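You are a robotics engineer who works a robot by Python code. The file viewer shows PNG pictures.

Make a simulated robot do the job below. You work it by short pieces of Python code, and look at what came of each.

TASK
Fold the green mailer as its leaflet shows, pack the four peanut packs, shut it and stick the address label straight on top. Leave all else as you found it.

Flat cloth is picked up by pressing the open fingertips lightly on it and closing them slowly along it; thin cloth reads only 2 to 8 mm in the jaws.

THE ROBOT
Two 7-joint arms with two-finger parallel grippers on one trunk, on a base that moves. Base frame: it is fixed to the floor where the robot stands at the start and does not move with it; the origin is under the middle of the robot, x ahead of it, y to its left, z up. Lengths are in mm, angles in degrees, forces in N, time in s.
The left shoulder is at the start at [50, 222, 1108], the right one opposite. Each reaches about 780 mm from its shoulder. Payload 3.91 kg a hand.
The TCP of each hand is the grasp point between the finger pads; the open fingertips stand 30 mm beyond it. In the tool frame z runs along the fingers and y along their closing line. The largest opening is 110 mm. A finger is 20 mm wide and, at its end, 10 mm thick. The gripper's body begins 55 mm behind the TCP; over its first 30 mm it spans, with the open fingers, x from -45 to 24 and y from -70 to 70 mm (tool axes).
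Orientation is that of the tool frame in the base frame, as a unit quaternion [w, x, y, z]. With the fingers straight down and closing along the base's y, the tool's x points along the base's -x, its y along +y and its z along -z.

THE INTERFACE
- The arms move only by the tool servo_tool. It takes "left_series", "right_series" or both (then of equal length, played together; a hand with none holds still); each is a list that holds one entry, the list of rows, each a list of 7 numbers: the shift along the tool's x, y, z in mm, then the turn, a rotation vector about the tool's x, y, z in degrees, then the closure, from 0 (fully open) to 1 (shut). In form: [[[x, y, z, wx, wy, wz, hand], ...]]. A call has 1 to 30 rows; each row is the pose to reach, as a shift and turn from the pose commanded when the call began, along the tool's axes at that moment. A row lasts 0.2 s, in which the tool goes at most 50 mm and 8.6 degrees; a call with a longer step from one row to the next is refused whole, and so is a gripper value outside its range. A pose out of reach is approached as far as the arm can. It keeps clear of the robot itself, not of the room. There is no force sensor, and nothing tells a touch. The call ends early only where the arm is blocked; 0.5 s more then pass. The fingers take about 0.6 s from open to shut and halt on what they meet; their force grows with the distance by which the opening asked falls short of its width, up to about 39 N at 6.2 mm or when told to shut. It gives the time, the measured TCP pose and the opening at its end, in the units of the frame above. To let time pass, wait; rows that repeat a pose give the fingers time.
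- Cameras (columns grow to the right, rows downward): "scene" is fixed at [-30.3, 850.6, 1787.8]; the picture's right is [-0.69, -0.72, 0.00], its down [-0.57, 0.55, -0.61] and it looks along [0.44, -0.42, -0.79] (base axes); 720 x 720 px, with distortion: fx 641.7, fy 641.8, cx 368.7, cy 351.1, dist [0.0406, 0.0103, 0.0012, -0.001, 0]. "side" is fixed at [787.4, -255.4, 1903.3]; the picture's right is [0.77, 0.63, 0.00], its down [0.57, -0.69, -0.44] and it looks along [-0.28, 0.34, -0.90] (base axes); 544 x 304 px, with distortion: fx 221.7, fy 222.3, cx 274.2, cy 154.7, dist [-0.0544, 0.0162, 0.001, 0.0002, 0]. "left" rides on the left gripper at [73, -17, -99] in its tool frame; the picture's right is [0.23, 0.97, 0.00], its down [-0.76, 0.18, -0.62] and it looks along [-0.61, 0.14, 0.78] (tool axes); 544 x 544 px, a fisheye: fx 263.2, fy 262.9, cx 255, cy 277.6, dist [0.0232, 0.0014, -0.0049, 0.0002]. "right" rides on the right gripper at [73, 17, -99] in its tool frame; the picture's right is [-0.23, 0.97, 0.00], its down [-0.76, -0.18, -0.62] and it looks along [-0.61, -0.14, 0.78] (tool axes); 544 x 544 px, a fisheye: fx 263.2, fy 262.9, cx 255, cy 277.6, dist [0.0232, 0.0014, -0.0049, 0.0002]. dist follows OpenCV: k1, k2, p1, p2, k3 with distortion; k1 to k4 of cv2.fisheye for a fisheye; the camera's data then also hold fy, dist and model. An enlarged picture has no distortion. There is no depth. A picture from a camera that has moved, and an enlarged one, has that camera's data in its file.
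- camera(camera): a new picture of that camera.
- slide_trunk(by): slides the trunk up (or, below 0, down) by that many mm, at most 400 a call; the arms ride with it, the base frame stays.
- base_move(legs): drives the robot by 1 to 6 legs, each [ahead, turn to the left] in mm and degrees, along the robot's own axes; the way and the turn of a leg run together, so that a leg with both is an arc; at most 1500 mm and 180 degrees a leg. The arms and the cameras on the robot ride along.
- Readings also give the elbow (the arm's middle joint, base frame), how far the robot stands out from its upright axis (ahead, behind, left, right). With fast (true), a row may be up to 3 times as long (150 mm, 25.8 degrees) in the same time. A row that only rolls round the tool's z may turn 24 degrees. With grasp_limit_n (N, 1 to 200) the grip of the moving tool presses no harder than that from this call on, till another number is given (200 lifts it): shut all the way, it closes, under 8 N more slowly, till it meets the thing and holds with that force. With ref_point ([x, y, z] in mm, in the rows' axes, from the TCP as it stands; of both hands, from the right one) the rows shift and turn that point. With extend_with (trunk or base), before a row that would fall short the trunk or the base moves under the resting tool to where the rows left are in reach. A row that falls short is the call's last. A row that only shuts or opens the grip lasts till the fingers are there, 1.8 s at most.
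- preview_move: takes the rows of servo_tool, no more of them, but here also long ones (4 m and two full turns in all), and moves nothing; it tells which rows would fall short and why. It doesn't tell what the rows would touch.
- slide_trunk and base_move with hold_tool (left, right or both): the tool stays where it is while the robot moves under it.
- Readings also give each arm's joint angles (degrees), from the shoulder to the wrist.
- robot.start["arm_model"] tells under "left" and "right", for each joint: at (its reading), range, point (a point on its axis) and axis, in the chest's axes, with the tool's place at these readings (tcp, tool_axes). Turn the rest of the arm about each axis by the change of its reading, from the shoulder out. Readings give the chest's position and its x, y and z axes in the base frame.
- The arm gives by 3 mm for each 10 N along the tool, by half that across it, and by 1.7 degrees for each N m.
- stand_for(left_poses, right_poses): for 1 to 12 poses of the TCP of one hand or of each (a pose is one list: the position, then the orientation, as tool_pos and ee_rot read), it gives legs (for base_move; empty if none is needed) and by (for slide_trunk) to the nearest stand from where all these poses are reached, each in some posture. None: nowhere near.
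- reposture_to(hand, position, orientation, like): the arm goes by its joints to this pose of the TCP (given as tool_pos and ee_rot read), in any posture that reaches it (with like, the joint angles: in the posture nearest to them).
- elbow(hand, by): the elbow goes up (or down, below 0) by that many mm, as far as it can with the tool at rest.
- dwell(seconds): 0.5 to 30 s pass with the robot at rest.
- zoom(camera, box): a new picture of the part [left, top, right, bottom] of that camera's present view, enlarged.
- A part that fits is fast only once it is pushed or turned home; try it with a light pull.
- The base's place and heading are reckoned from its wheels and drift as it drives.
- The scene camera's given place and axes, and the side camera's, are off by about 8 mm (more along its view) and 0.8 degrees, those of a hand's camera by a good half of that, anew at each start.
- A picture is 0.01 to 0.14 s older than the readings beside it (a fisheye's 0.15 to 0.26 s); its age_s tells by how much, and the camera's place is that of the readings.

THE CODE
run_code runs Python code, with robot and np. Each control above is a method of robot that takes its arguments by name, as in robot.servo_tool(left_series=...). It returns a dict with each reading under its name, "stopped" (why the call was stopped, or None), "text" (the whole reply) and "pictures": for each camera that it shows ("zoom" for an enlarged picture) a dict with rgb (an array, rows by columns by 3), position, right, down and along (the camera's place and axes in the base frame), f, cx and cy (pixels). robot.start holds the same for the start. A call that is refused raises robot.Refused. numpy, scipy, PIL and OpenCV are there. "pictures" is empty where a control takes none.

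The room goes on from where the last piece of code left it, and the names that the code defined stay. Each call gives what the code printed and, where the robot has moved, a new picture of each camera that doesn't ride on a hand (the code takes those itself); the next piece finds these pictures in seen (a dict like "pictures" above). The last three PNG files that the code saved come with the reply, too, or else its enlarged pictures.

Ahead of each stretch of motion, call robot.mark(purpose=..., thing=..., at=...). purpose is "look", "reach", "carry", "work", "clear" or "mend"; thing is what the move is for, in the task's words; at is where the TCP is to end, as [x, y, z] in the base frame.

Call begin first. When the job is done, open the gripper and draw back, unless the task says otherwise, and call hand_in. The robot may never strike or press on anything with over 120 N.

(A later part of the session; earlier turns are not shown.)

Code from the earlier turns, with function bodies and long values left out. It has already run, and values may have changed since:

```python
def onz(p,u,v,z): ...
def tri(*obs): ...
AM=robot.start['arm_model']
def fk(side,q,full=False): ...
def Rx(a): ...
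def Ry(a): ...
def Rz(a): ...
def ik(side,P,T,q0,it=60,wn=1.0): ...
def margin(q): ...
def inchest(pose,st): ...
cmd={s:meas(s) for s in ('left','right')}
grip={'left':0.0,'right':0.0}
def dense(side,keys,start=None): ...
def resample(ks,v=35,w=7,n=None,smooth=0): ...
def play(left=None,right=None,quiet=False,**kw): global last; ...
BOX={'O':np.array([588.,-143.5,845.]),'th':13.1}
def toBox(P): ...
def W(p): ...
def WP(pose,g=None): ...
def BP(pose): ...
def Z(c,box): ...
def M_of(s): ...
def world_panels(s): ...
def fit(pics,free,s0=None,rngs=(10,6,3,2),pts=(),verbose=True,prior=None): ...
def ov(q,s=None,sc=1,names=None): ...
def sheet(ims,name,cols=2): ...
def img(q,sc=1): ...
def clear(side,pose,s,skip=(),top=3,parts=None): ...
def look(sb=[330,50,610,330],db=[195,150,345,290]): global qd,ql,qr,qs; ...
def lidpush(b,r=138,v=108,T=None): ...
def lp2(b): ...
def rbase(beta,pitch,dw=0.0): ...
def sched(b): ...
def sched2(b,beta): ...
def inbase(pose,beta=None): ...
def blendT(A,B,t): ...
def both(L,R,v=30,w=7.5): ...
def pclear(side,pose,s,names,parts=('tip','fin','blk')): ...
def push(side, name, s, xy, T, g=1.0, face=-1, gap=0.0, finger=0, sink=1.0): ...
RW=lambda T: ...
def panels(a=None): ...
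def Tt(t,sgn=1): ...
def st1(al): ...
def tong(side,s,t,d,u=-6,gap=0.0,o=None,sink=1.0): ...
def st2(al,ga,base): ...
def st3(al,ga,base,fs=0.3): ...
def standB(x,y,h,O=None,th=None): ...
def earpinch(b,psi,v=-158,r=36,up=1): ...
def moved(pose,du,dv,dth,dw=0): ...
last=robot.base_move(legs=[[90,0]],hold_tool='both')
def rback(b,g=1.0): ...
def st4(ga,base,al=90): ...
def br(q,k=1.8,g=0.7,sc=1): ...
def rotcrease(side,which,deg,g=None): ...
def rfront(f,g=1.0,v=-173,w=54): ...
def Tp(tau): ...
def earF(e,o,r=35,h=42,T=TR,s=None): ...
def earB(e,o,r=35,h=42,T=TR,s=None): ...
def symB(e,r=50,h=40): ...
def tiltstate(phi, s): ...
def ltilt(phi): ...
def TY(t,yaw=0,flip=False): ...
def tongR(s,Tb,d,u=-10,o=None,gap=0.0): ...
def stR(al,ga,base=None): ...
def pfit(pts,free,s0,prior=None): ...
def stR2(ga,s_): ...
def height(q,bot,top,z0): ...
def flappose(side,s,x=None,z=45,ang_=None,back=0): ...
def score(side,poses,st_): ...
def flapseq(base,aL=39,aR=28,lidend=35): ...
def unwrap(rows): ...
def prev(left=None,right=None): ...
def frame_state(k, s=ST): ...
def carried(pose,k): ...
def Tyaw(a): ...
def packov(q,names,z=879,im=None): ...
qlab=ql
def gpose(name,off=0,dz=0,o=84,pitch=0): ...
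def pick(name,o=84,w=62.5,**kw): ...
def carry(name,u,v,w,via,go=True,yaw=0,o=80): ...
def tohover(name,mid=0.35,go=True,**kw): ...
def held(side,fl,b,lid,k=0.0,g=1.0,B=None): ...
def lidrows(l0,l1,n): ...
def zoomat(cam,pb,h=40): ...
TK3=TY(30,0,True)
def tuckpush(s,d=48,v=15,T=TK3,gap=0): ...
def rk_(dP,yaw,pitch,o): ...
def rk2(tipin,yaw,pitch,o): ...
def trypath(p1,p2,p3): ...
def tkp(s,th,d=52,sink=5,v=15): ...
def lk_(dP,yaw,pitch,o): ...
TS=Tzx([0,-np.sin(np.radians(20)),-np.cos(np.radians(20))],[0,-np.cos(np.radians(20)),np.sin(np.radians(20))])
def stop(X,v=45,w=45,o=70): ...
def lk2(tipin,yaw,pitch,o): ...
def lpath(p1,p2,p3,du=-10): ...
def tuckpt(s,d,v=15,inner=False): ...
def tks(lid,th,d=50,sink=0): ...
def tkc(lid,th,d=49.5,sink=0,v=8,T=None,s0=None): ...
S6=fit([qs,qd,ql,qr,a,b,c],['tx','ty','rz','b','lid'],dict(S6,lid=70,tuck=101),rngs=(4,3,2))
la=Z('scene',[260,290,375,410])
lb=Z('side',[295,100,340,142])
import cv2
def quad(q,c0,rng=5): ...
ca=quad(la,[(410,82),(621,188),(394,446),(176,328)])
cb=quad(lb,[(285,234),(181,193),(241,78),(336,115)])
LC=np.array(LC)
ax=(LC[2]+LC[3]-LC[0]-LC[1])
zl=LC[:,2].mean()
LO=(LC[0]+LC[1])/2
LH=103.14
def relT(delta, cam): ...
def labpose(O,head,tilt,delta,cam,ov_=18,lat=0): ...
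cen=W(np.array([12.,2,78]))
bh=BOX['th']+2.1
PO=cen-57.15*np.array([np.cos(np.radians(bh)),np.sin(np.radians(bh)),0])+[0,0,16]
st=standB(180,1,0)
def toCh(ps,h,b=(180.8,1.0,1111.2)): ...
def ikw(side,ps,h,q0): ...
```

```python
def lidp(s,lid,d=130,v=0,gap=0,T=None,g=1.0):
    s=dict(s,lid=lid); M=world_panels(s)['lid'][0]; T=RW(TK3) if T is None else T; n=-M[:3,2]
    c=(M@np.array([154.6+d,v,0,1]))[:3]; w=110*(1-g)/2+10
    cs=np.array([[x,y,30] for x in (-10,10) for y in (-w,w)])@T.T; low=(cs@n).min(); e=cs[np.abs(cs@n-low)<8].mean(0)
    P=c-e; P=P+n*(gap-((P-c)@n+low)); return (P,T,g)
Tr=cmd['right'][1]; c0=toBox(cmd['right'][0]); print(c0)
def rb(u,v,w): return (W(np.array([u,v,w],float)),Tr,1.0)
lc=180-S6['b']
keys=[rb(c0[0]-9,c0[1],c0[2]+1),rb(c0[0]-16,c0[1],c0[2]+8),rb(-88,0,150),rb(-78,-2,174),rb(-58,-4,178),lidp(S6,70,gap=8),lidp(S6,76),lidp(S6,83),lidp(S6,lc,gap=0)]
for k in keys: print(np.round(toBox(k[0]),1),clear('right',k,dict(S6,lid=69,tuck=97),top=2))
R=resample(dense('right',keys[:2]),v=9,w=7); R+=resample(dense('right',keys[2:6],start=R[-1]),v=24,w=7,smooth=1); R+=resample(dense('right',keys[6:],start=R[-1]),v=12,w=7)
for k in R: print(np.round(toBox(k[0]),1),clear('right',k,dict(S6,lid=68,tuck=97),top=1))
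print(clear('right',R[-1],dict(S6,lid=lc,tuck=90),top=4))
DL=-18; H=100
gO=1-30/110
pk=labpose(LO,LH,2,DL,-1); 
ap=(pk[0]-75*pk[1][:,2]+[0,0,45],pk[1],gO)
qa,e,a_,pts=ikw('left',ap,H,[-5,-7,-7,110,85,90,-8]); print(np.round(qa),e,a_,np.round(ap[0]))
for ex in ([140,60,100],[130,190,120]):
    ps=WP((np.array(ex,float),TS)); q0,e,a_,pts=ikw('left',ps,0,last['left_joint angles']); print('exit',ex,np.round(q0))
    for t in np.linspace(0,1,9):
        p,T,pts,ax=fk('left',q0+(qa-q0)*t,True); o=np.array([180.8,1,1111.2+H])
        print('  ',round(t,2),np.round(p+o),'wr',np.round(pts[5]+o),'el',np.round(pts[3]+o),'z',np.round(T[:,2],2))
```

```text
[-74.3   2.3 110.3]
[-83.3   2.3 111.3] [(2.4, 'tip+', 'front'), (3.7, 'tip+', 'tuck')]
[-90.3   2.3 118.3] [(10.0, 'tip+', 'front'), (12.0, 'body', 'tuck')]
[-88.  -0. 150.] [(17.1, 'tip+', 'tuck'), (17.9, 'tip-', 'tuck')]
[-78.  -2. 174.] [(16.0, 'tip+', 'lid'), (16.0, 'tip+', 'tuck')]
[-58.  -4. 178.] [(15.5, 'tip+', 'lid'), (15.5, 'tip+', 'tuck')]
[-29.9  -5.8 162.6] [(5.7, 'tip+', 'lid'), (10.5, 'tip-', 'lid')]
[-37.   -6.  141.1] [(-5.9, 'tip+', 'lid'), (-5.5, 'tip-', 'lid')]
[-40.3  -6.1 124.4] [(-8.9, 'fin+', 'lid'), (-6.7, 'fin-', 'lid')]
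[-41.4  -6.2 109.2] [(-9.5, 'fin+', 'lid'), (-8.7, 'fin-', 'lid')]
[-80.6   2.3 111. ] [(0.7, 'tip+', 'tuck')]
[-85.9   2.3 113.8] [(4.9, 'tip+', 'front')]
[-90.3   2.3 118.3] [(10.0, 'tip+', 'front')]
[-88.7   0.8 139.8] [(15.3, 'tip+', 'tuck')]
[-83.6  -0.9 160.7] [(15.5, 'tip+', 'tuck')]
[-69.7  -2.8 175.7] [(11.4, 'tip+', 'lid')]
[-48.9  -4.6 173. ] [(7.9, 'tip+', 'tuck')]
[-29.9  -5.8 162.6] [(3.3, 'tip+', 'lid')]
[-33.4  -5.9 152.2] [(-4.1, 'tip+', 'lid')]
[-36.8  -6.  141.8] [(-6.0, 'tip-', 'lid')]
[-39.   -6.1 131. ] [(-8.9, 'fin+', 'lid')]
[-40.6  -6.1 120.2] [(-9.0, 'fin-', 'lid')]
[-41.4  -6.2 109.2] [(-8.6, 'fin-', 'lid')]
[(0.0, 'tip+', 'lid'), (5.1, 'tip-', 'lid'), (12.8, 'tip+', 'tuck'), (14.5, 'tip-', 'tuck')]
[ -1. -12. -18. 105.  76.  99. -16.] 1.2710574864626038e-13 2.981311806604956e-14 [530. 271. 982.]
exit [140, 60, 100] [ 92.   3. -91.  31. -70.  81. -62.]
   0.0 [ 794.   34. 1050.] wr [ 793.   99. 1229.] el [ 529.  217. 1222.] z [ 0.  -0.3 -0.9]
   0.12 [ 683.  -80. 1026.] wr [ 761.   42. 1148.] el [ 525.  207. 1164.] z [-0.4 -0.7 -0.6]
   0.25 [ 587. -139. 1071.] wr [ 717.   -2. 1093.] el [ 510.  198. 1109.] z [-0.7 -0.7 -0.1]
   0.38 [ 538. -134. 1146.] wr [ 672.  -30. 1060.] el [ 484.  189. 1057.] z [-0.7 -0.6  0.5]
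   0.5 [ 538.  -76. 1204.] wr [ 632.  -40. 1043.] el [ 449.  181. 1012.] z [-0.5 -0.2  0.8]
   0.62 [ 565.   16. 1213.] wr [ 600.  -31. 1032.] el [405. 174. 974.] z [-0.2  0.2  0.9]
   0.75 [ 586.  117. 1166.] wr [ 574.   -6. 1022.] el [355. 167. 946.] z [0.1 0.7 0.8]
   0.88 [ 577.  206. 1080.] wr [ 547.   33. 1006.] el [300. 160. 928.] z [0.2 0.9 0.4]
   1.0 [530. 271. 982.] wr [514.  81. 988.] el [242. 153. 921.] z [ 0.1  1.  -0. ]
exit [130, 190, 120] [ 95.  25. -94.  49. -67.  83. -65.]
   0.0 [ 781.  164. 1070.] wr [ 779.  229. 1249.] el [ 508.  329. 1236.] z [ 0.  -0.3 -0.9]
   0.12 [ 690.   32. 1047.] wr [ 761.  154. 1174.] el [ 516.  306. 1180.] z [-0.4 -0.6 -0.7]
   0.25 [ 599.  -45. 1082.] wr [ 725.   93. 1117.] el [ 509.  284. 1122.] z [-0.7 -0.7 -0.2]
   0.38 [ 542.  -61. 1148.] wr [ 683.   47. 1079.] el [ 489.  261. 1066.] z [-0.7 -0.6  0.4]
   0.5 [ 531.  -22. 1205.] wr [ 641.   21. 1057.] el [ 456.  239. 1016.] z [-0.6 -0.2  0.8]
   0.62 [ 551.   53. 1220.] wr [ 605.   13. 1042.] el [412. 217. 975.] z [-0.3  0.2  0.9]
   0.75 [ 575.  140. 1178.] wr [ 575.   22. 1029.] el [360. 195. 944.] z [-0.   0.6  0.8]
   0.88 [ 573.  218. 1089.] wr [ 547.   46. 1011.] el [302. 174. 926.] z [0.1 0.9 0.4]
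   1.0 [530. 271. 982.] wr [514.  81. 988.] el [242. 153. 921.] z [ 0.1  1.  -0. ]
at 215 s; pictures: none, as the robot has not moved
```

```python
CAM=1
for DL in (-12,-20,-28):
  for nm,ps in (('pick',labpose(LO,LH,2,DL,CAM)),('place',labpose(PO,bh,10,DL,CAM))):
    q,e,a_,pts=ikw('left',ps,H,[0,-6,-8,100,-92,-95,-10]); print(DL,nm,round(e,1),round(a_,1),round(margin(q)),np.round(q).astype(int),'el',np.round(pts[3]).astype(int),'wr',np.round(pts[5]).astype(int),clear('left',(*ps,1.0),dict(S6,lid=lc,tuck=90),top=3) if nm=='place' else '')
DL=-20
pk=labpose(LO,LH,2,DL,CAM)
for back,up in ((75,45),(70,25)):
  ap=(pk[0]-back*pk[1][:,2]+[0,0,up],pk[1],gO)
  qa,e,a_,pts=ikw('left',ap,H,[-5,-7,-7,110,-92,-95,-8]); print(np.round(qa),e,a_,np.round(ap[0]))
  for ex in ([150,35,85],[140,120,110]):
    ps=WP((np.array(ex,float),TS)); q0,e,a_,pts=ikw('left',ps,0,last['left_joint angles']); print('exit',ex,np.round(q0))
    for t in np.linspace(0,1,9):
        p,T,pts,ax=fk('left',q0+(qa-q0)*t,True); o=np.array([180.8,1,1111.2+H])
        print('  ',round(t,2),np.round(p+o),'wr',np.round(pts[5]+o),'el',np.round(pts[3]+o),'z',np.round(T[:,2],2),clear('left',(p+o,T,0.6),dict(S6,lid=lc,tuck=90),top=1))
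```

```text
-12 pick 0.0 0.0 16 [  1  -7  -6  97 -96 -96  -8] el [257 183 917] wr [543 155 941] 
-12 place 0.0 0.0 30 [  5   7 -57 110 -58 -56 -25] el [266 242 916] wr [414   2 978] [(0.6, 'fin-', 'lid'), (2.5, 'tip-', 'lid'), (3.1, 'fin-', 'tuck')]
-20 pick 0.0 0.0 19 [ -4  -4  -9 103 -93 -92  -8] el [228 199 914] wr [512 157 940] 
-20 place 0.0 0.0 31 [  4  12 -54 113 -50 -47 -28] el [263 267 918] wr [421  32 977] [(-0.0, 'fin-', 'lid'), (2.4, 'tip-', 'lid'), (3.1, 'fin-', 'tuck')]
-28 pick 0.0 0.0 23 [-10   0 -12 108 -90 -86  -8] el [200 218 915] wr [482 163 940] 
-28 place 0.0 0.0 29 [  5  16 -51 115 -41 -38 -32] el [266 293 923] wr [431  61 975] [(-0.1, 'fin-', 'lid'), (2.4, 'tip-', 'lid'), (3.1, 'fin-', 'tuck')]
[  -3.  -10.  -20.  107. -102.  -99.  -17.] 1.797546735911271e-13 2.458393702459952e-14 [526. 271. 982.]
exit [150, 35, 85] [ 90.  -7. -89.  15. -73.  82. -67.]
   0.0 [ 800.   11. 1035.] wr [ 798.   76. 1213.] el [ 524.  167. 1212.] z [ 0.  -0.3 -0.9] [(78.9, 'tip+', 'back')]
   0.12 [792. -91. 973.] wr [ 767.   22. 1125.] el [ 518.  165. 1156.] z [ 0.1 -0.6 -0.8] [(18.1, 'tip+', 'back')]
   0.25 [ 773. -174.  965.] wr [ 720.  -21. 1065.] el [ 502.  164. 1102.] z [ 0.3 -0.8 -0.5] [(23.0, 'body', 'lid')]
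   0.38 [ 762. -211.  999.] wr [ 672.  -48. 1031.] el [ 476.  163. 1052.] z [ 0.5 -0.9 -0.2] [(32.5, 'body', 'wR')]
   0.5 [ 766. -184. 1045.] wr [ 630.  -55. 1016.] el [ 441.  163. 1008.] z [ 0.7 -0.7  0.2] [(24.2, 'wrist', 'lid')]
   0.62 [ 769.  -92. 1071.] wr [ 596.  -43. 1009.] el [397. 163. 971.] z [ 0.9 -0.3  0.3] [(10.5, 'wrist', 'front')]
   0.75 [ 741.   41. 1060.] wr [ 568.  -14. 1004.] el [347. 163. 943.] z [0.9 0.3 0.3] [(17.7, 'wrist', 'front')]
   0.88 [ 659.  175. 1022.] wr [539.  30. 996.] el [293. 163. 926.] z [0.6 0.8 0.1] [(6.9, 'body', 'lid')]
   1.0 [526. 271. 982.] wr [503.  82. 988.] el [235. 164. 919.] z [ 0.1  1.  -0. ] [(27.2, 'wrist', 'front')]
exit [140, 120, 110] [ 94.  13. -93.  40. -69.  82. -63.]
   0.0 [ 793.   94. 1060.] wr [ 791.  159. 1239.] el [ 525.  271. 1229.] z [ 0.  -0.3 -0.9] [(102.1, 'tip+', 'wL')]
   0.12 [ 792.  -19. 1009.] wr [ 764.   95. 1158.] el [ 524.  256. 1170.] z [ 0.1 -0.6 -0.8] [(50.7, 'tip+', 'back')]
   0.25 [ 775. -112. 1006.] wr [ 722.   44. 1100.] el [ 512.  241. 1112.] z [ 0.3 -0.8 -0.5] [(50.2, 'tip+', 'iR')]
   0.38 [ 762. -159. 1043.] wr [ 676.    9. 1063.] el [ 487.  228. 1058.] z [ 0.5 -0.9 -0.1] [(74.9, 'body', 'back')]
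   0.5 [ 761. -140. 1089.] wr [ 632.   -8. 1042.] el [ 451.  214. 1010.] z [ 0.7 -0.7  0.2] [(49.0, 'wrist', 'lid')]
   0.62 [ 760.  -58. 1112.] wr [ 596.   -7. 1030.] el [406. 201. 971.] z [ 0.9 -0.3  0.4] [(27.1, 'wrist', 'lid')]
   0.75 [ 734.   63. 1092.] wr [ 566.   10. 1020.] el [353. 188. 941.] z [0.9 0.3 0.4] [(29.8, 'wrist', 'front')]
   0.88 [ 656.  186. 1039.] wr [ 537.   42. 1005.] el [295. 176. 924.] z [0.6 0.8 0.2] [(20.8, 'body', 'lid')]
   1.0 [526. 271. 982.] wr [503.  82. 988.] el [235. 164. 919.] z [ 0.1  1.  -0. ] [(27.2, 'wrist', 'front')]
[  -4.  -10.  -18.  104. -101.  -99.  -13.] 2.1268859807002749e-13 4.775764146459522e-14 [527. 276. 961.]
exit [150, 35, 85] [ 90.  -7. -89.  15. -73.  82. -67.]
   0.0 [ 800.   11. 1035.] wr [ 798.   76. 1213.] el [ 524.  167. 1212.] z [ 0.  -0.3 -0.9] [(78.9, 'tip+', 'back')]
   0.12 [792. -89. 972.] wr [ 767.   24. 1124.] el [ 518.  166. 1155.] z [ 0.1 -0.6 -0.8] [(18.3, 'tip+', 'back')]
   0.25 [ 776. -170.  962.] wr [ 722.  -17. 1062.] el [ 502.  165. 1101.] z [ 0.3 -0.8 -0.5] [(21.5, 'body', 'lid')]
   0.38 [ 768. -205.  991.] wr [ 675.  -42. 1026.] el [ 475.  164. 1051.] z [ 0.5 -0.8 -0.2] [(25.2, 'body', 'iR')]
   0.5 [ 773. -176. 1031.] wr [ 634.  -49. 1007.] el [ 439.  164. 1006.] z [ 0.7 -0.7  0.1] [(15.4, 'wrist', 'lid')]
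   0.62 [ 776.  -84. 1051.] wr [600. -37. 997.] el [395. 165. 969.] z [ 0.9 -0.2  0.3] [(1.3, 'wrist', 'lid')]
   0.75 [ 746.   48. 1037.] wr [571.  -8. 988.] el [345. 165. 942.] z [0.9 0.3 0.2] [(1.7, 'body', 'lid')]
   0.88 [662. 180. 998.] wr [541.  35. 978.] el [289. 166. 924.] z [0.6 0.8 0.1] [(-11.0, 'body', 'iL')]
   1.0 [527. 276. 961.] wr [504.  87. 968.] el [231. 167. 918.] z [ 0.1  1.  -0. ] [(21.5, 'wrist', 'front')]
exit [140, 120, 110] [ 94.  13. -93.  40. -69.  82. -63.]
   0.0 [ 793.   94. 1060.] wr [ 791.  159. 1239.] el [ 525.  271. 1229.] z [ 0.  -0.3 -0.9] [(102.1, 'tip+', 'wL')]
   0.12 [ 793.  -17. 1008.] wr [ 765.   98. 1157.] el [ 524.  256. 1170.] z [ 0.1 -0.6 -0.8] [(51.1, 'tip+', 'back')]
   0.25 [ 779. -108. 1004.] wr [ 725.   48. 1098.] el [ 511.  242. 1111.] z [ 0.3 -0.8 -0.5] [(49.1, 'tip+', 'iR')]
   0.38 [ 769. -152. 1036.] wr [ 679.   14. 1059.] el [ 486.  229. 1057.] z [ 0.5 -0.9 -0.1] [(68.7, 'body', 'back')]
   0.5 [ 770. -132. 1077.] wr [ 637.   -2. 1035.] el [ 450.  215. 1008.] z [ 0.7 -0.7  0.2] [(41.0, 'wrist', 'lid')]
   0.62 [ 770.  -50. 1094.] wr [ 602.   -1. 1020.] el [404. 203. 969.] z [ 0.9 -0.3  0.4] [(16.8, 'wrist', 'tuck')]
   0.75 [ 741.   70. 1070.] wr [ 571.   16. 1005.] el [350. 191. 940.] z [0.9 0.3 0.3] [(16.5, 'wrist', 'front')]
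   0.88 [ 660.  191. 1016.] wr [540.  47. 988.] el [292. 179. 923.] z [0.6 0.8 0.1] [(1.3, 'body', 'iL')]
   1.0 [527. 276. 961.] wr [504.  87. 968.] el [231. 167. 918.] z [ 0.1  1.  -0. ] [(21.5, 'wrist', 'front')]
at 215 s; pictures: none, as the robot has not moved
```

```python
o0=np.array([180.8,1,1111.2])
def qpose(q,h,g):
    p,T,pts,ax=fk('left',np.array(q,float),True); return (p+o0+[0,0,h],T,g),pts+o0+[0,0,h]
from scipy.interpolate import PchipInterpolator as PC
qA=np.array(last['left_joint angles']); 
qB=ikw('left',(pk[0]-75*pk[1][:,2]+[0,0,45],pk[1],gO),H,[-5,-7,-7,110,-92,-95,-8])[0]
Q=np.array([qA,[88,22,-100,62,-60,50,-60],[55,30,-65,95,-75,0,-45],[18,12,-30,110,-92,-55,-25],qB],float)
f=PC([0,.25,.5,.75,1],Q)
for t in np.linspace(0,1,13):
    ps,pts=qpose(f(t),H,.6); print(round(t,2),np.round(ps[0]),'wr',np.round(pts[5]),'el',np.round(pts[3]),'z',np.round(ps[1][:,2],2),'x',np.round(ps[1][:,0],2),clear('left',ps,dict(S6,lid=lc,tuck=90),top=1))
ks=[qpose(f(t),0,.6)[0] for t in np.linspace(0,1,41)[1:]]
Lp=resample(dense('left',ks),v=35,w=8)
print(len(Lp)); r=prev(left=Lp)
q=qA.copy()
for i,p in enumerate(Lp):
    P,T=toCh(p,0); q,e,a_,pts=ik('left',P,T,q,it=20,wn=0.0); print(i,np.round(q).astype(int),round(e,1),round(a_,1),np.round(pts[3]+o0+[0,0,H]))
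```

```text
0.0 [ 791.   -3. 1026.] wr [ 790.   61. 1204.] el [ 525.  175. 1223.] z [ 0.  -0.3 -0.9] x [ 0.  -0.9  0.3] [(67.7, 'tip+', 'lid')]
0.08 [ 793.   47. 1002.] wr [ 788.  117. 1179.] el [ 529.  236. 1220.] z [ 0.  -0.4 -0.9] x [ 0.  -0.9  0.4] [(47.3, 'tip+', 'back')]
0.17 [788.  61. 990.] wr [ 771.  149. 1158.] el [ 523.  285. 1211.] z [ 0.1 -0.5 -0.9] x [ 0.  -0.9  0.5] [(34.2, 'tip+', 'back')]
0.25 [777.  38. 997.] wr [ 744.  150. 1147.] el [ 514.  316. 1198.] z [ 0.2 -0.6 -0.8] x [-0.  -0.8  0.6] [(35.7, 'tip+', 'back')]
0.33 [ 754.  -12. 1016.] wr [ 706.  133. 1128.] el [ 503.  335. 1166.] z [ 0.2 -0.8 -0.6] x [-0.1 -0.6  0.8] [(55.8, 'tip+', 'lid')]
0.42 [ 735.  -45. 1059.] wr [ 663.  124. 1106.] el [ 483.  350. 1114.] z [ 0.4 -0.9 -0.2] x [-0.1 -0.3  0.9] [(90.6, 'body', 'lid')]
0.5 [ 732.  -30. 1117.] wr [ 628.  127. 1093.] el [ 454.  356. 1065.] z [ 0.6 -0.8  0.1] x [-0.1  0.1  1. ] [(119.0, 'wrist', 'sL')]
0.58 [ 729.   19. 1176.] wr [ 598.  124. 1087.] el [ 423.  343. 1017.] z [ 0.7 -0.6  0.5] x [-0.2  0.5  0.8] [(106.1, 'wrist', 'sL')]
0.67 [ 716.  108. 1202.] wr [ 571.  123. 1080.] el [382. 311. 970.] z [ 0.8 -0.1  0.6] x [-0.3  0.8  0.5] [(79.1, 'wrist', 'wL')]
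0.75 [ 690.  197. 1166.] wr [ 551.  123. 1059.] el [338. 275. 938.] z [0.7 0.4 0.6] x [-0.6  0.8  0.2] [(63.3, 'wrist', 'front')]
0.83 [ 647.  253. 1101.] wr [ 535.  117. 1031.] el [298. 241. 921.] z [0.6 0.7 0.4] x [-0.8  0.6  0. ] [(49.3, 'wrist', 'front')]
0.92 [ 588.  281. 1036.] wr [ 518.  106. 1006.] el [262. 204. 915.] z [0.4 0.9 0.2] x [-0.9  0.4 -0.1] [(37.5, 'wrist', 'front')]
1.0 [526. 271. 982.] wr [503.  82. 988.] el [235. 164. 919.] z [ 0.1  1.  -0. ] x [-1.   0.1 -0. ] [(27.2, 'wrist', 'front')]
32
32 rows: every row is in reach
0 [  94    0 -113   30  -49   73  -64] 0.0 0.0 [ 528.  205. 1224.]
1 [  94    9 -113   41  -49   66  -64] 0.0 0.0 [ 528.  250. 1223.]
2 [  93   17 -112   53  -49   55  -64] 0.0 0.0 [ 521.  292. 1221.]
3 [  93   21 -110   62  -50   46  -64] 0.0 0.0 [ 516.  311. 1219.]
4 [  91   23 -107   69  -49   38  -64] 0.0 0.0 [ 512.  322. 1212.]
5 [  89   25 -104   74  -48   30  -64] 0.0 0.0 [ 509.  331. 1201.]
6 [  86   27 -101   78  -47   23  -65] 0.0 0.0 [ 505.  339. 1187.]
7 [ 82  28 -97  82 -46  17 -66] 0.0 0.0 [ 500.  346. 1171.]
8 [ 77  30 -91  86 -44  12 -68] 0.0 0.0 [ 493.  353. 1152.]
9 [ 72  31 -85  89 -43   7 -71] 0.0 0.0 [ 484.  358. 1130.]
10 [ 65  31 -77  92 -43   4 -73] 0.0 0.0 [ 473.  360. 1104.]
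11 [ 58  31 -68  94 -43   1 -75] 0.0 0.0 [ 460.  359. 1076.]
12 [ 50  29 -59  96 -45  -1 -77] 0.0 0.0 [ 445.  351. 1047.]
13 [ 43  25 -50  98 -47  -2 -79] 0.0 0.0 [ 428.  337. 1018.]
14 [ 36  21 -42 100 -49  -2 -80] 0.0 0.0 [410. 315. 991.]
15 [ 30  15 -33 102 -52  -1 -81] 0.0 0.0 [391. 287. 968.]
16 [ 25   7 -26 103 -54   1 -83] 0.0 0.0 [372. 253. 950.]
17 [ 21   0 -19 105 -55   3 -85] 0.0 0.0 [353. 215. 939.]
18 [ 17  -9 -12 106 -56   6 -87] 0.0 0.0 [335. 173. 936.]
19 [ 14 -18  -6 107 -56  10 -90] 0.0 0.0 [319. 131. 941.]
20 [ 12 -23  -1 108 -49  12 -98] 3.6 1.4 [308. 106. 948.]
21 [  11  -23    1  109  -31   12 -116] 11.2 5.0 [302. 107. 946.]
22 [   9  -23    2  110   -8   14 -137] 14.6 7.3 [295. 108. 944.]
23 [   7  -23    2  110   19   18 -161] 12.9 6.8 [286. 107. 942.]
24 [   5  -23    1  110   35   24 -172] 11.5 4.3 [277. 107. 940.]
25 [   4  -23    2  110   39   29 -172] 17.7 6.4 [268. 108. 939.]
26 [   2  -23    3  110   42   35 -172] 23.1 8.5 [258. 108. 937.]
27 [  -1  -23    3  111   47   42 -172] 27.0 10.7 [248. 108. 937.]
28 [  -3  -23    2  110   51   50 -172] 28.9 12.9 [238. 107. 936.]
29 [  -5  -23    0  110   55   58 -172] 29.3 15.0 [228. 107. 937.]
30 [  -7  -23   -2  109   59   67 -172] 29.1 17.0 [218. 106. 937.]
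31 [  -9  -23   -5  108   62   77 -172] 29.1 18.7 [210. 105. 938.]
at 215 s; pictures: scene, side
```

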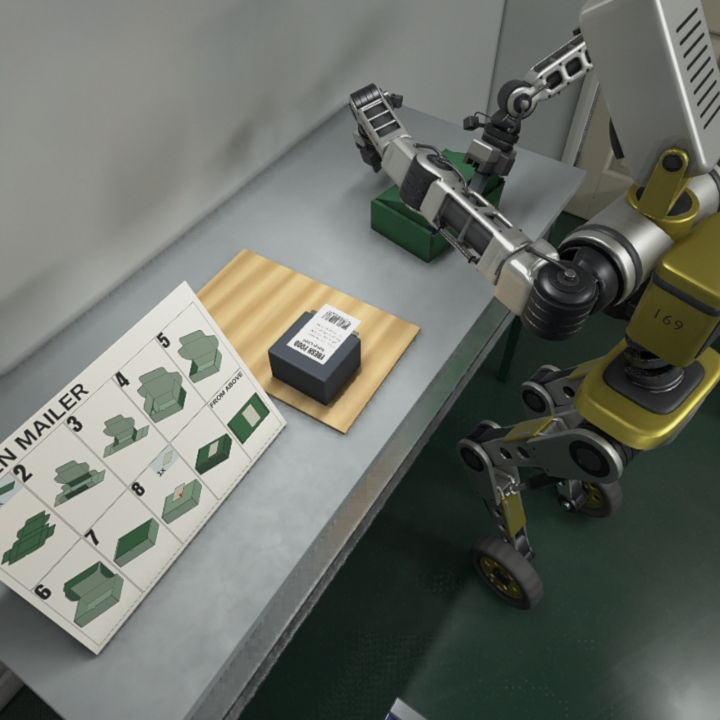

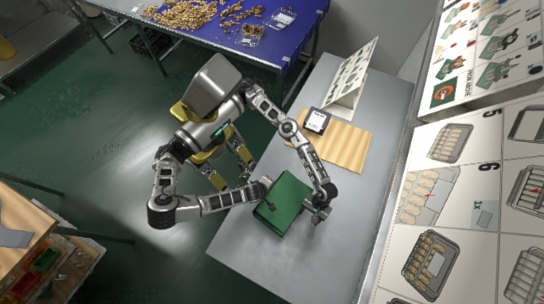

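```python
from scipy.spatial.transform import Rotation as Rot
def ang(A,B): return np.degrees(np.linalg.norm(Rot.from_matrix(A.T@B).as_rotvec()))
T0=cmd['left'][1]; P0=cmd['left'][0]
dn=np.array([0,0,H])
def dirT(head,pitch,roll):
    # hand heading/pitch(down +), roll 0 = camera on the hand's left, 90 = camera on top
    return Rz(head)@Ry(pitch)@Rx(roll)@np.c_[[0,1,0],[0,0,1],[1,0,0]]
for cam in (1,-1):
    pk_=labpose(LO,LH,2,-20,cam); apn=(pk_[0]-75*pk_[1][:,2]+[0,0,45]-dn,pk_[1],gO); fin=(pk_[0]-dn,pk_[1],gO)
    print('cam',cam,'geodesic',ang(T0,pk_[1]))
    e1=(P0+[18,25,10],T0,0.5)
    Lp=resample(dense('left',[e1,(np.array([690,190,1060])-dn,blendT(T0,pk_[1],0.5),0.6),apn,fin]),v=35,w=8); prev(left=Lp)
pk_=labpose(LO,LH,2,-20,1); apn=(pk_[0]-75*pk_[1][:,2]+[0,0,45]-dn,pk_[1],gO); fin=(pk_[0]-dn,pk_[1],gO)
for nm,mids in dict(a=[([760,130,1040],dirT(-20,35,100)),([680,220,1060],dirT(25,0,45))],
                    b=[([760,130,1040],dirT(-35,30,100)),([700,180,1080],dirT(-5,-10,60))],
                    c=[([760,100,1040],dirT(-45,25,100)),([720,130,1110],dirT(-15,-20,55)),([660,240,1090],dirT(40,-15,15))],
                    d=[([740,150,1040],dirT(10,45,100))],
                    e=[([740,150,1040],dirT(-10,10,70))]).items():
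    ks=[e1]+[(np.array(p,float)-dn,T,0.6) for p,T in mids]+[apn,fin]
    Lp=resample(dense('left',ks),v=35,w=8,smooth=1); print(nm,round(sum(ang(a_[1],b_[1]) for a_,b_ in zip(ks,ks[1:]))),end=' '); prev(left=Lp)
```

```text
cam 1 geodesic 136.1562461387384
21 rows: left hand would fall short: row 1, 2, 3, 4, 18, 19, 20, 21 (row 1: joint 4 at its end (1 is at the shoulder); short by 12.0 mm and 0.0 degrees; another posture of the arm reaches the last pose; with extend_with the robot looks for a place from which the rows are in reach)
cam -1 geodesic 125.87771563792788
20 rows: left hand would fall short: row 1, 17, 18, 19, 20 (row 1: the arm is stretched; short by 9.0 mm and 0.0 degrees; another posture of the arm reaches the last pose; with extend_with the robot looks for a place from which the rows are in reach)
a 229 32 rows: left hand would fall short: row 11, 12, 13, 14, 15, 16, 17, 18, 19, 20, 21, 22, 23, 24, 25, 26, 27, 28, 29, 30 (row 11: joint 5 at its end (1 is at the shoulder); short by 4.0 mm and 3.0 degrees; another posture of the arm reaches the last pose; with extend_with the robot looks for a place from which the rows are in reach)
b 226 31 rows: every row is in reach
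c 230 32 rows: every row is in reach
d 238 33 rows: left hand would fall short: row 19, 20, 21, 22, 23, 24, 25, 26, 27, 28, 29, 30 (row 19: joint 6, 7 at its end (1 is at the shoulder); short by 5.0 mm and 3.0 degrees; another posture of the arm reaches the last pose; with extend_with the robot looks for a place from which the rows are in reach)
e 226 31 rows: every row is in reach
at 215 s; pictures: scene, side
```

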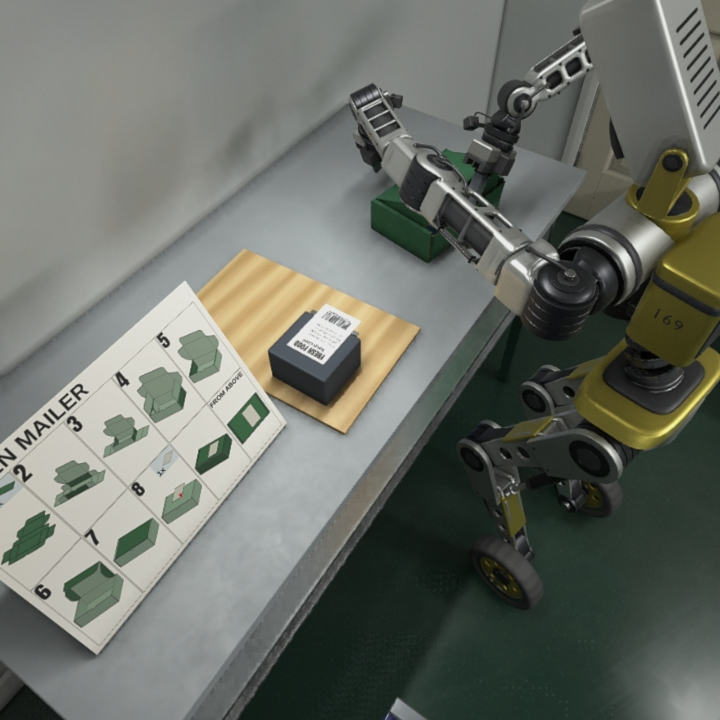

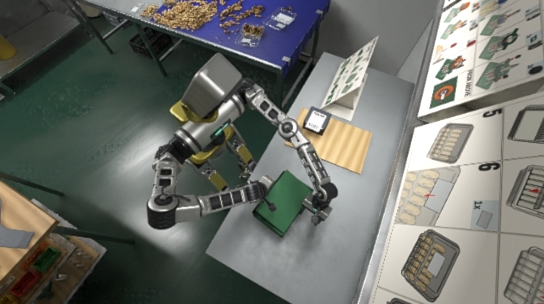

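```python
L=[(cmd['left'][0],cmd['left'][1],grip['left'])]*8+[(cmd['left'][0],cmd['left'][1],1-50/110),(cmd['left'][0],cmd['left'][1],1-32/110)]
r=prev(left=L,right=R)
if 'every row' in r['text']:
    robot.mark(purpose='work',thing='lid of the green mailer',at=[float(x) for x in R[-1][0]])
    play(left=L,right=R)
    qs,qd,ql,qr=look([350,90,550,290],[235,150,355,270])
    a=Z('scene',[450,140,520,230]); b=Z('side',[245,180,295,240]); c=Z('scene',[365,170,455,270])
    S7=dict(S6,lid=lc,tuck=90)
    sheet([img(a),img(c),ov(b,S7,1.3),ov(qr,S7,1.3)],'a.png')
```

```text
13 rows: every row is in reach
t 218.0 rows 13
 left: pos [790.3  -4.1 924. ] box [134.9  21.6  74. ] d [ 0.4 -0.6  0.8] da 0.5 w 31.9 q [  94   -6 -113   23  -49   76  -64]
 right: pos [614.8 -36.7 959.9] box [-41.5  -6.1 109.9] d [-0.1  0.1  0.7] da 0.3 w 0.1 q [ 122   29 -129  103  -42   41   43]
Traceback (most recent call last):
  File "code172", line 6, in <module>
    qs,qd,ql,qr=look([350,90,550,290],[235,150,355,270])
                ~~~~^^^^^^^^^^^^^^^^^^^^^^^^^^^^^^^^^^^^
  File "code32", line 6, in look
    qs=Z('scene',sb); qd=Z('side',db); ql=C('left'); qr=C('right'); return [qs,qd,ql,qr]
                                          ~^^^^^^^^
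  File "code22", line 10, in C
    p=dict(cam(c),cam=c)
           ~~~^^^
TypeError: 'int' object is not callable
at 218 s; pictures: scene, side, 761_zoom.png, 762_zoom.png
```

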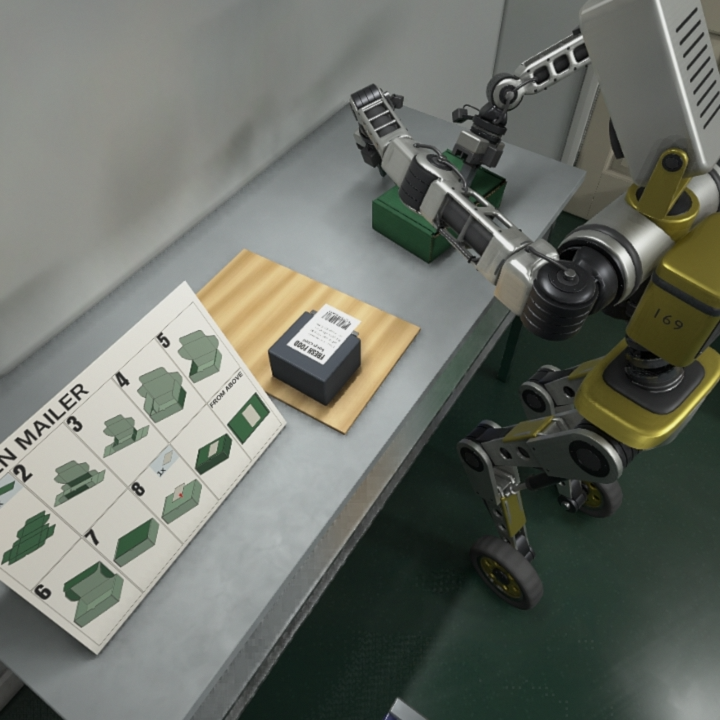

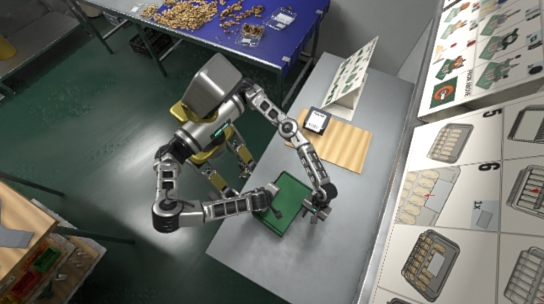

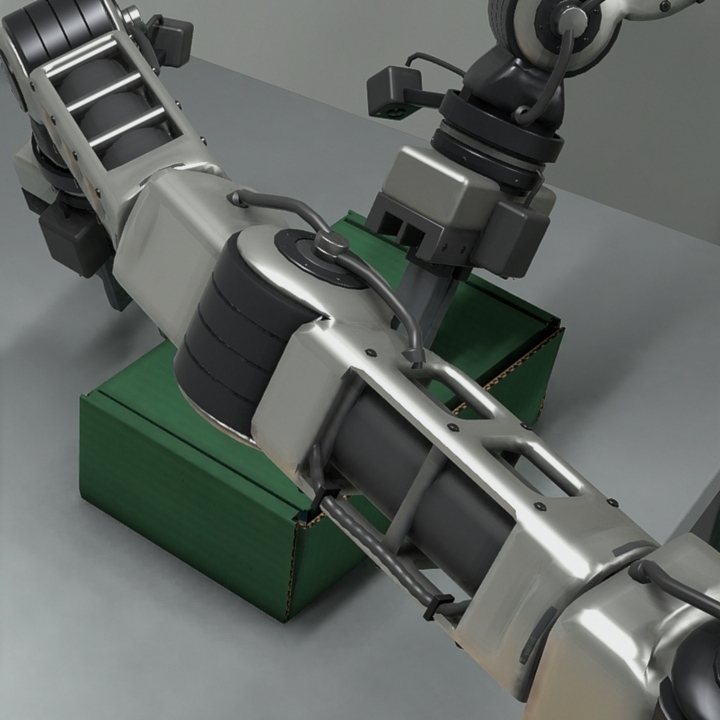

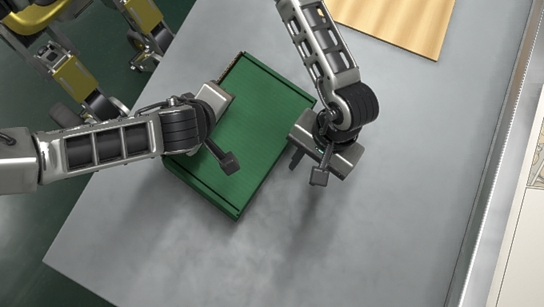

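```python
def cam(c): return robot.camera(camera=c)['pictures'][c]
lcl=180-S6['b']
qs,qd,ql,qr=look([350,90,550,290],[235,150,355,270])
a=Z('scene',[460,150,520,220]); b=Z('side',[245,180,295,240]); c=Z('scene',[365,185,450,270])
S7=fit([qs,qd,ql,qr,a,b,c],['tx','ty','rz','b','lid'],dict(S6,tx=7,lid=lcl,tuck=90),rngs=(5,3,2))
print('crease',np.round(tuckpt(S7,0,0),1))
sheet([img(a),img(c),ov(b,S7,1.3),ov(qr,S7,1.3)],'a.png')
```

```text
n [41, 35, 6, 31, 12, 13, 21] tx=6.0(0.2) ty=6.1(0.2) rz=2.6(0.1) b=86.1(1.1) lid=89.2(25.0)
crease [-64.7   2.9  89.3]
at 218 s; pictures: a.png
```

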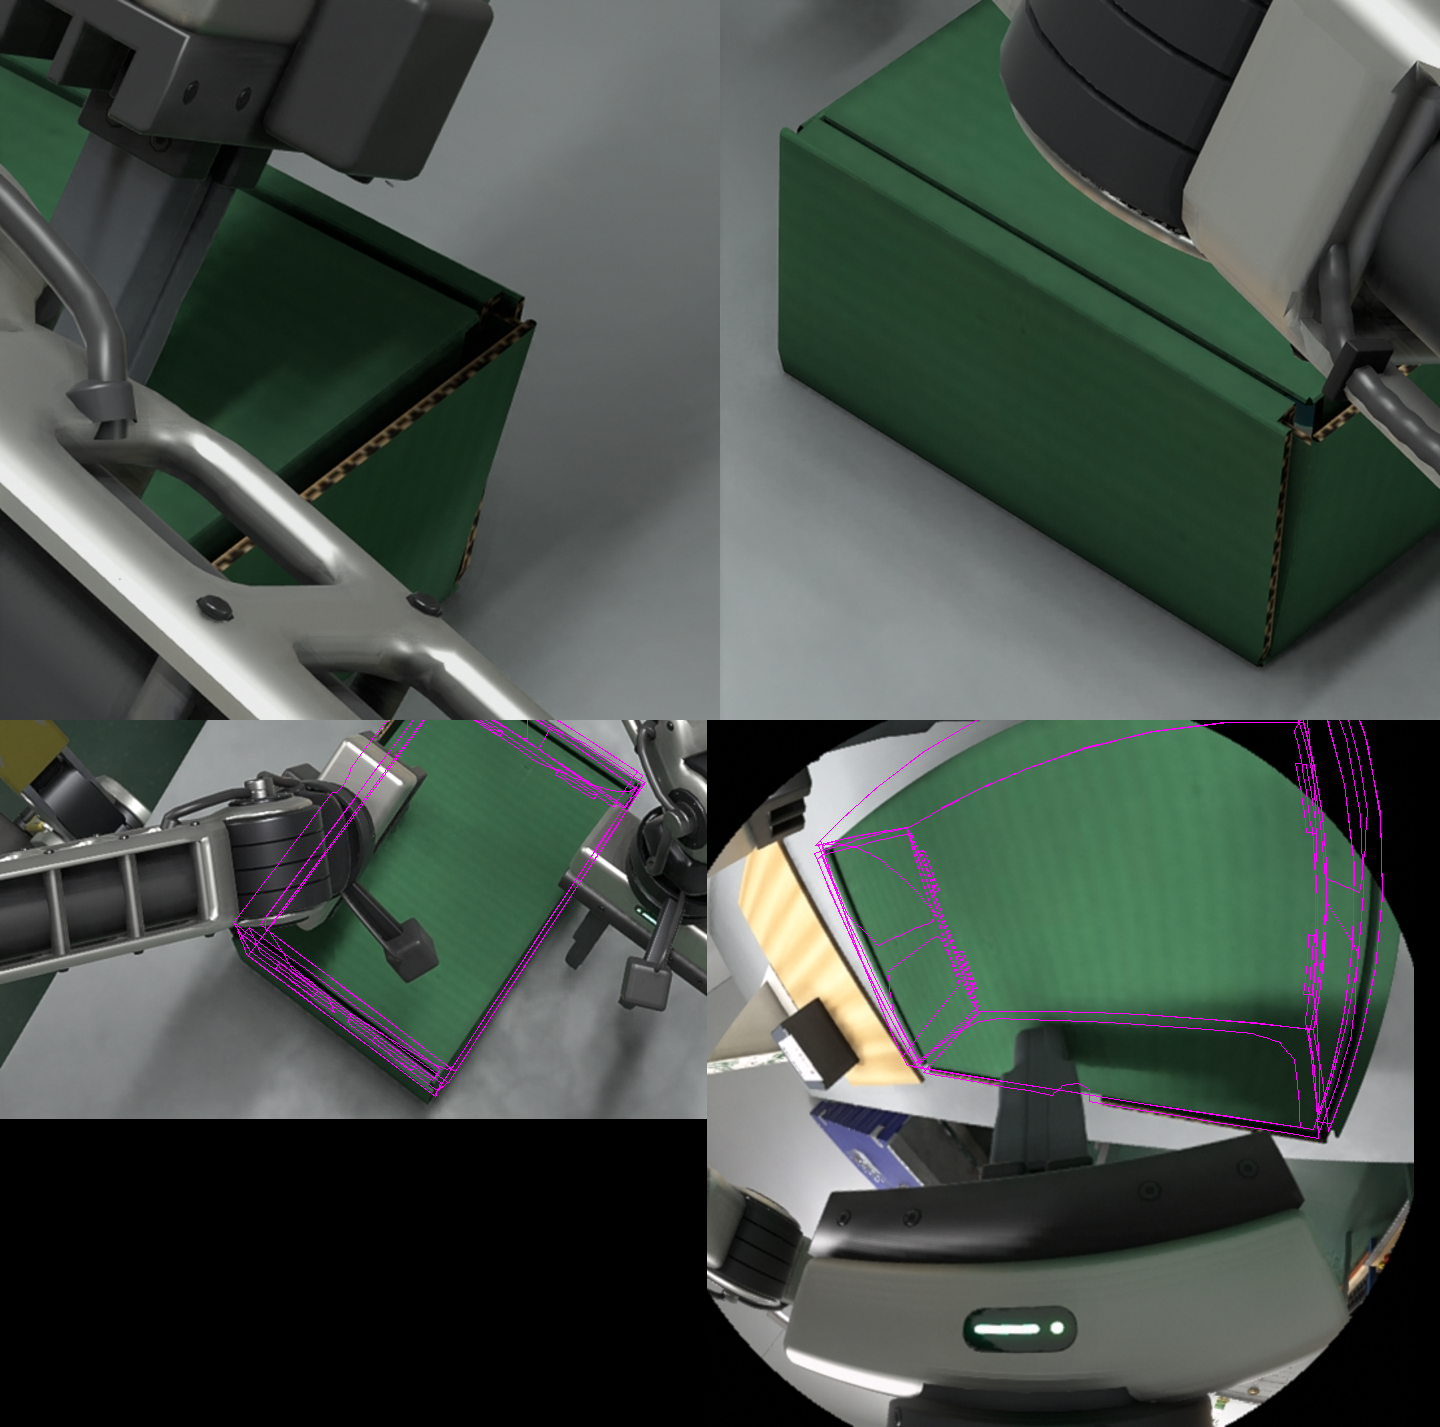

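```python
for s0 in (dict(S6,tx=5,ty=2,rz=2.5,b=90,lid=89,tuck=90),):
    S7=fit([qs,qd,a,b,c],['tx','ty','rz'],s0,rngs=(4,3,2))
    S7=fit([qs,qd,qr,a,b,c],['tx','ty','rz','lid'],S7,rngs=(3,2))
print('crease',np.round(tuckpt(S7,0,0),1))
sheet([ov(a,S7,1),ov(c,S7,1),ov(b,S7,1.3),ov(qr,S7,1.3)],'a.png')
```

```text
n [43, 38, 13, 17, 21] tx=5.7(0.2) ty=6.4(0.2) rz=2.6(0.1)
n [46, 48, 49, 15, 19, 21] tx=6.0(0.1) ty=6.0(0.2) rz=2.6(0.1) lid=96.4(0.8)
crease [-69.3   2.6  59.5]
at 218 s; pictures: a.png
```

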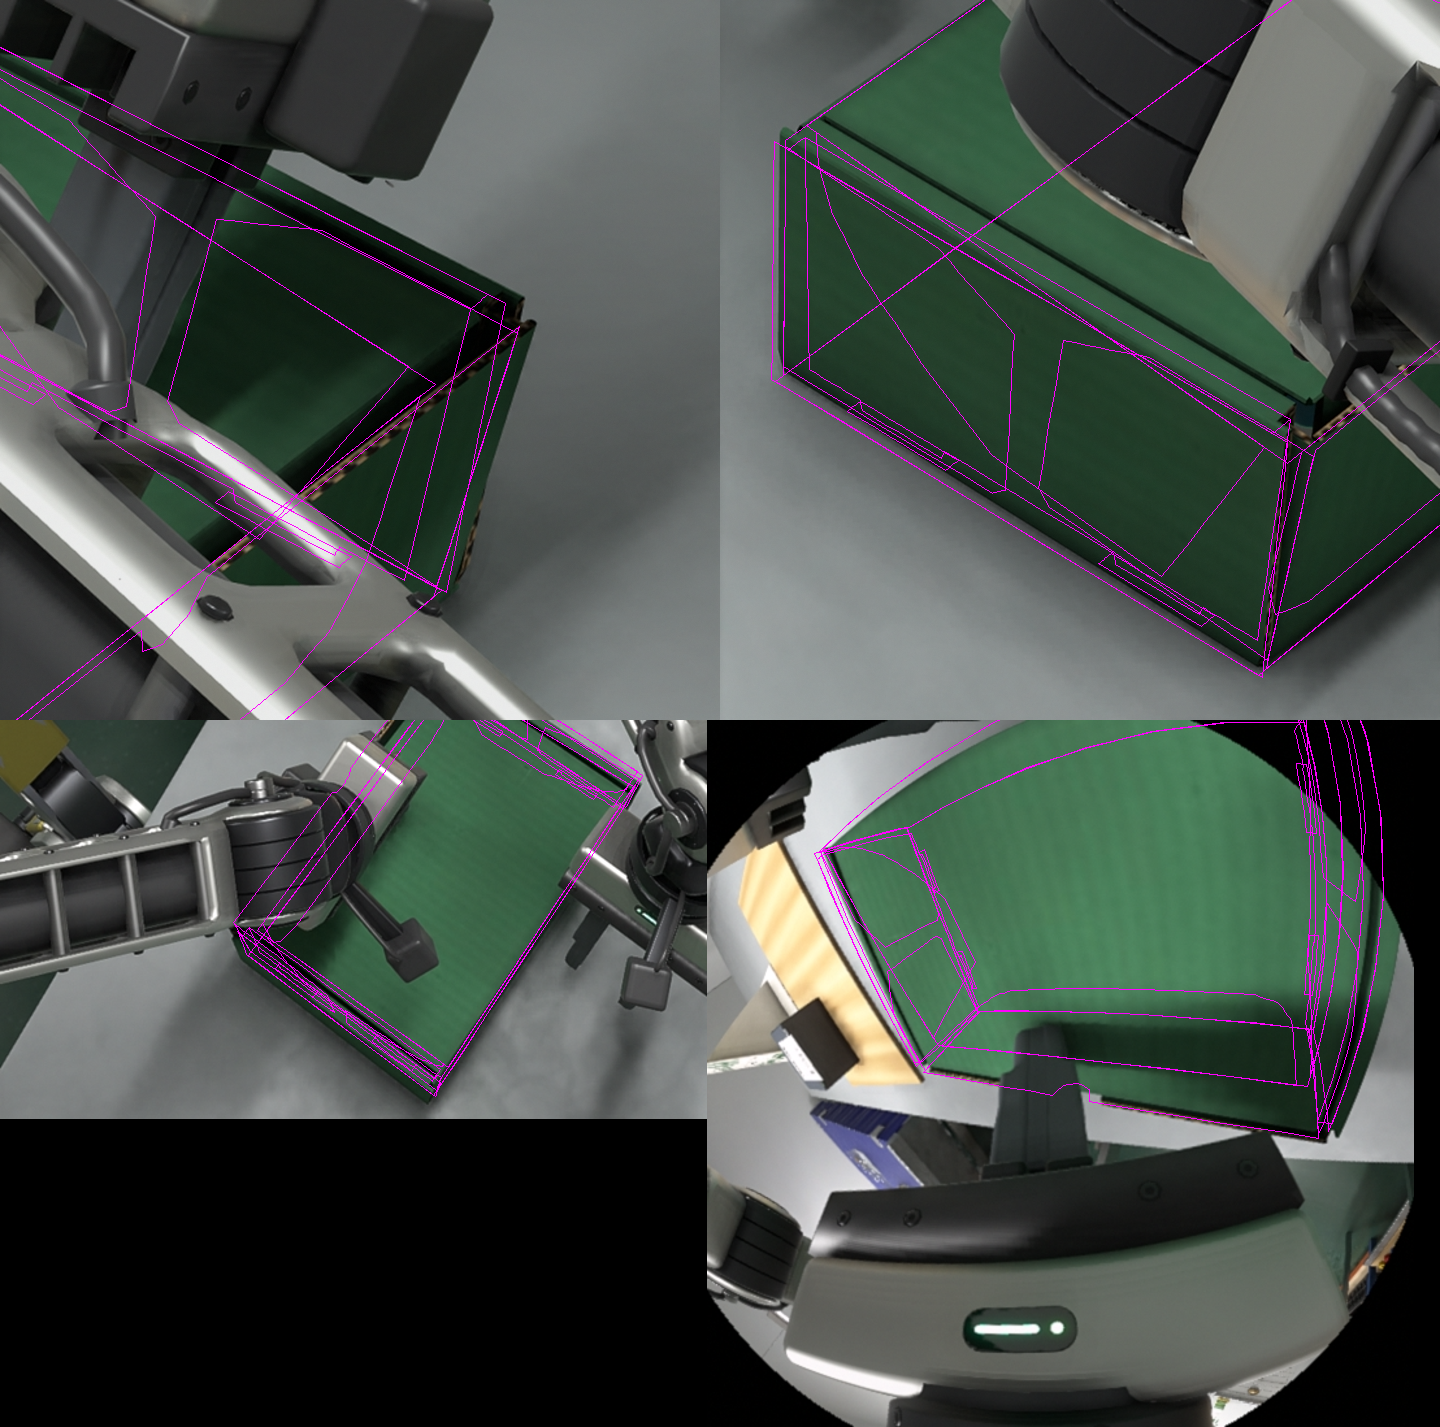

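```python
for n in ('wL','sL','lid','wR'): print(n,np.round(world_panels(S6)[n][1],1).tolist())
S7=dict(S6,tx=5.7,ty=0.5,rz=2.6,b=90,lid=89.5,tuck=90)
sheet([ov(a,S7,1),ov(c,S7,1),ov(b,S7,1.3),ov(qr,S7,1.3)],'a.png')
```

```text
wL [[-80.6, 123.4], [80.6, 123.4], [80.6, 199.3], [-80.6, 199.3]]
sL [[-76.2, 199.3], [76.2, 199.3], [76.2, 205.8], [-76.2, 205.8]]
lid [[154.6, -112.7], [308.8, -112.7], [308.8, 112.7], [154.6, 112.7]]
wR [[-80.6, -123.4], [80.6, -123.4], [80.6, -199.3], [-80.6, -199.3]]
at 218 s; pictures: a.png
```

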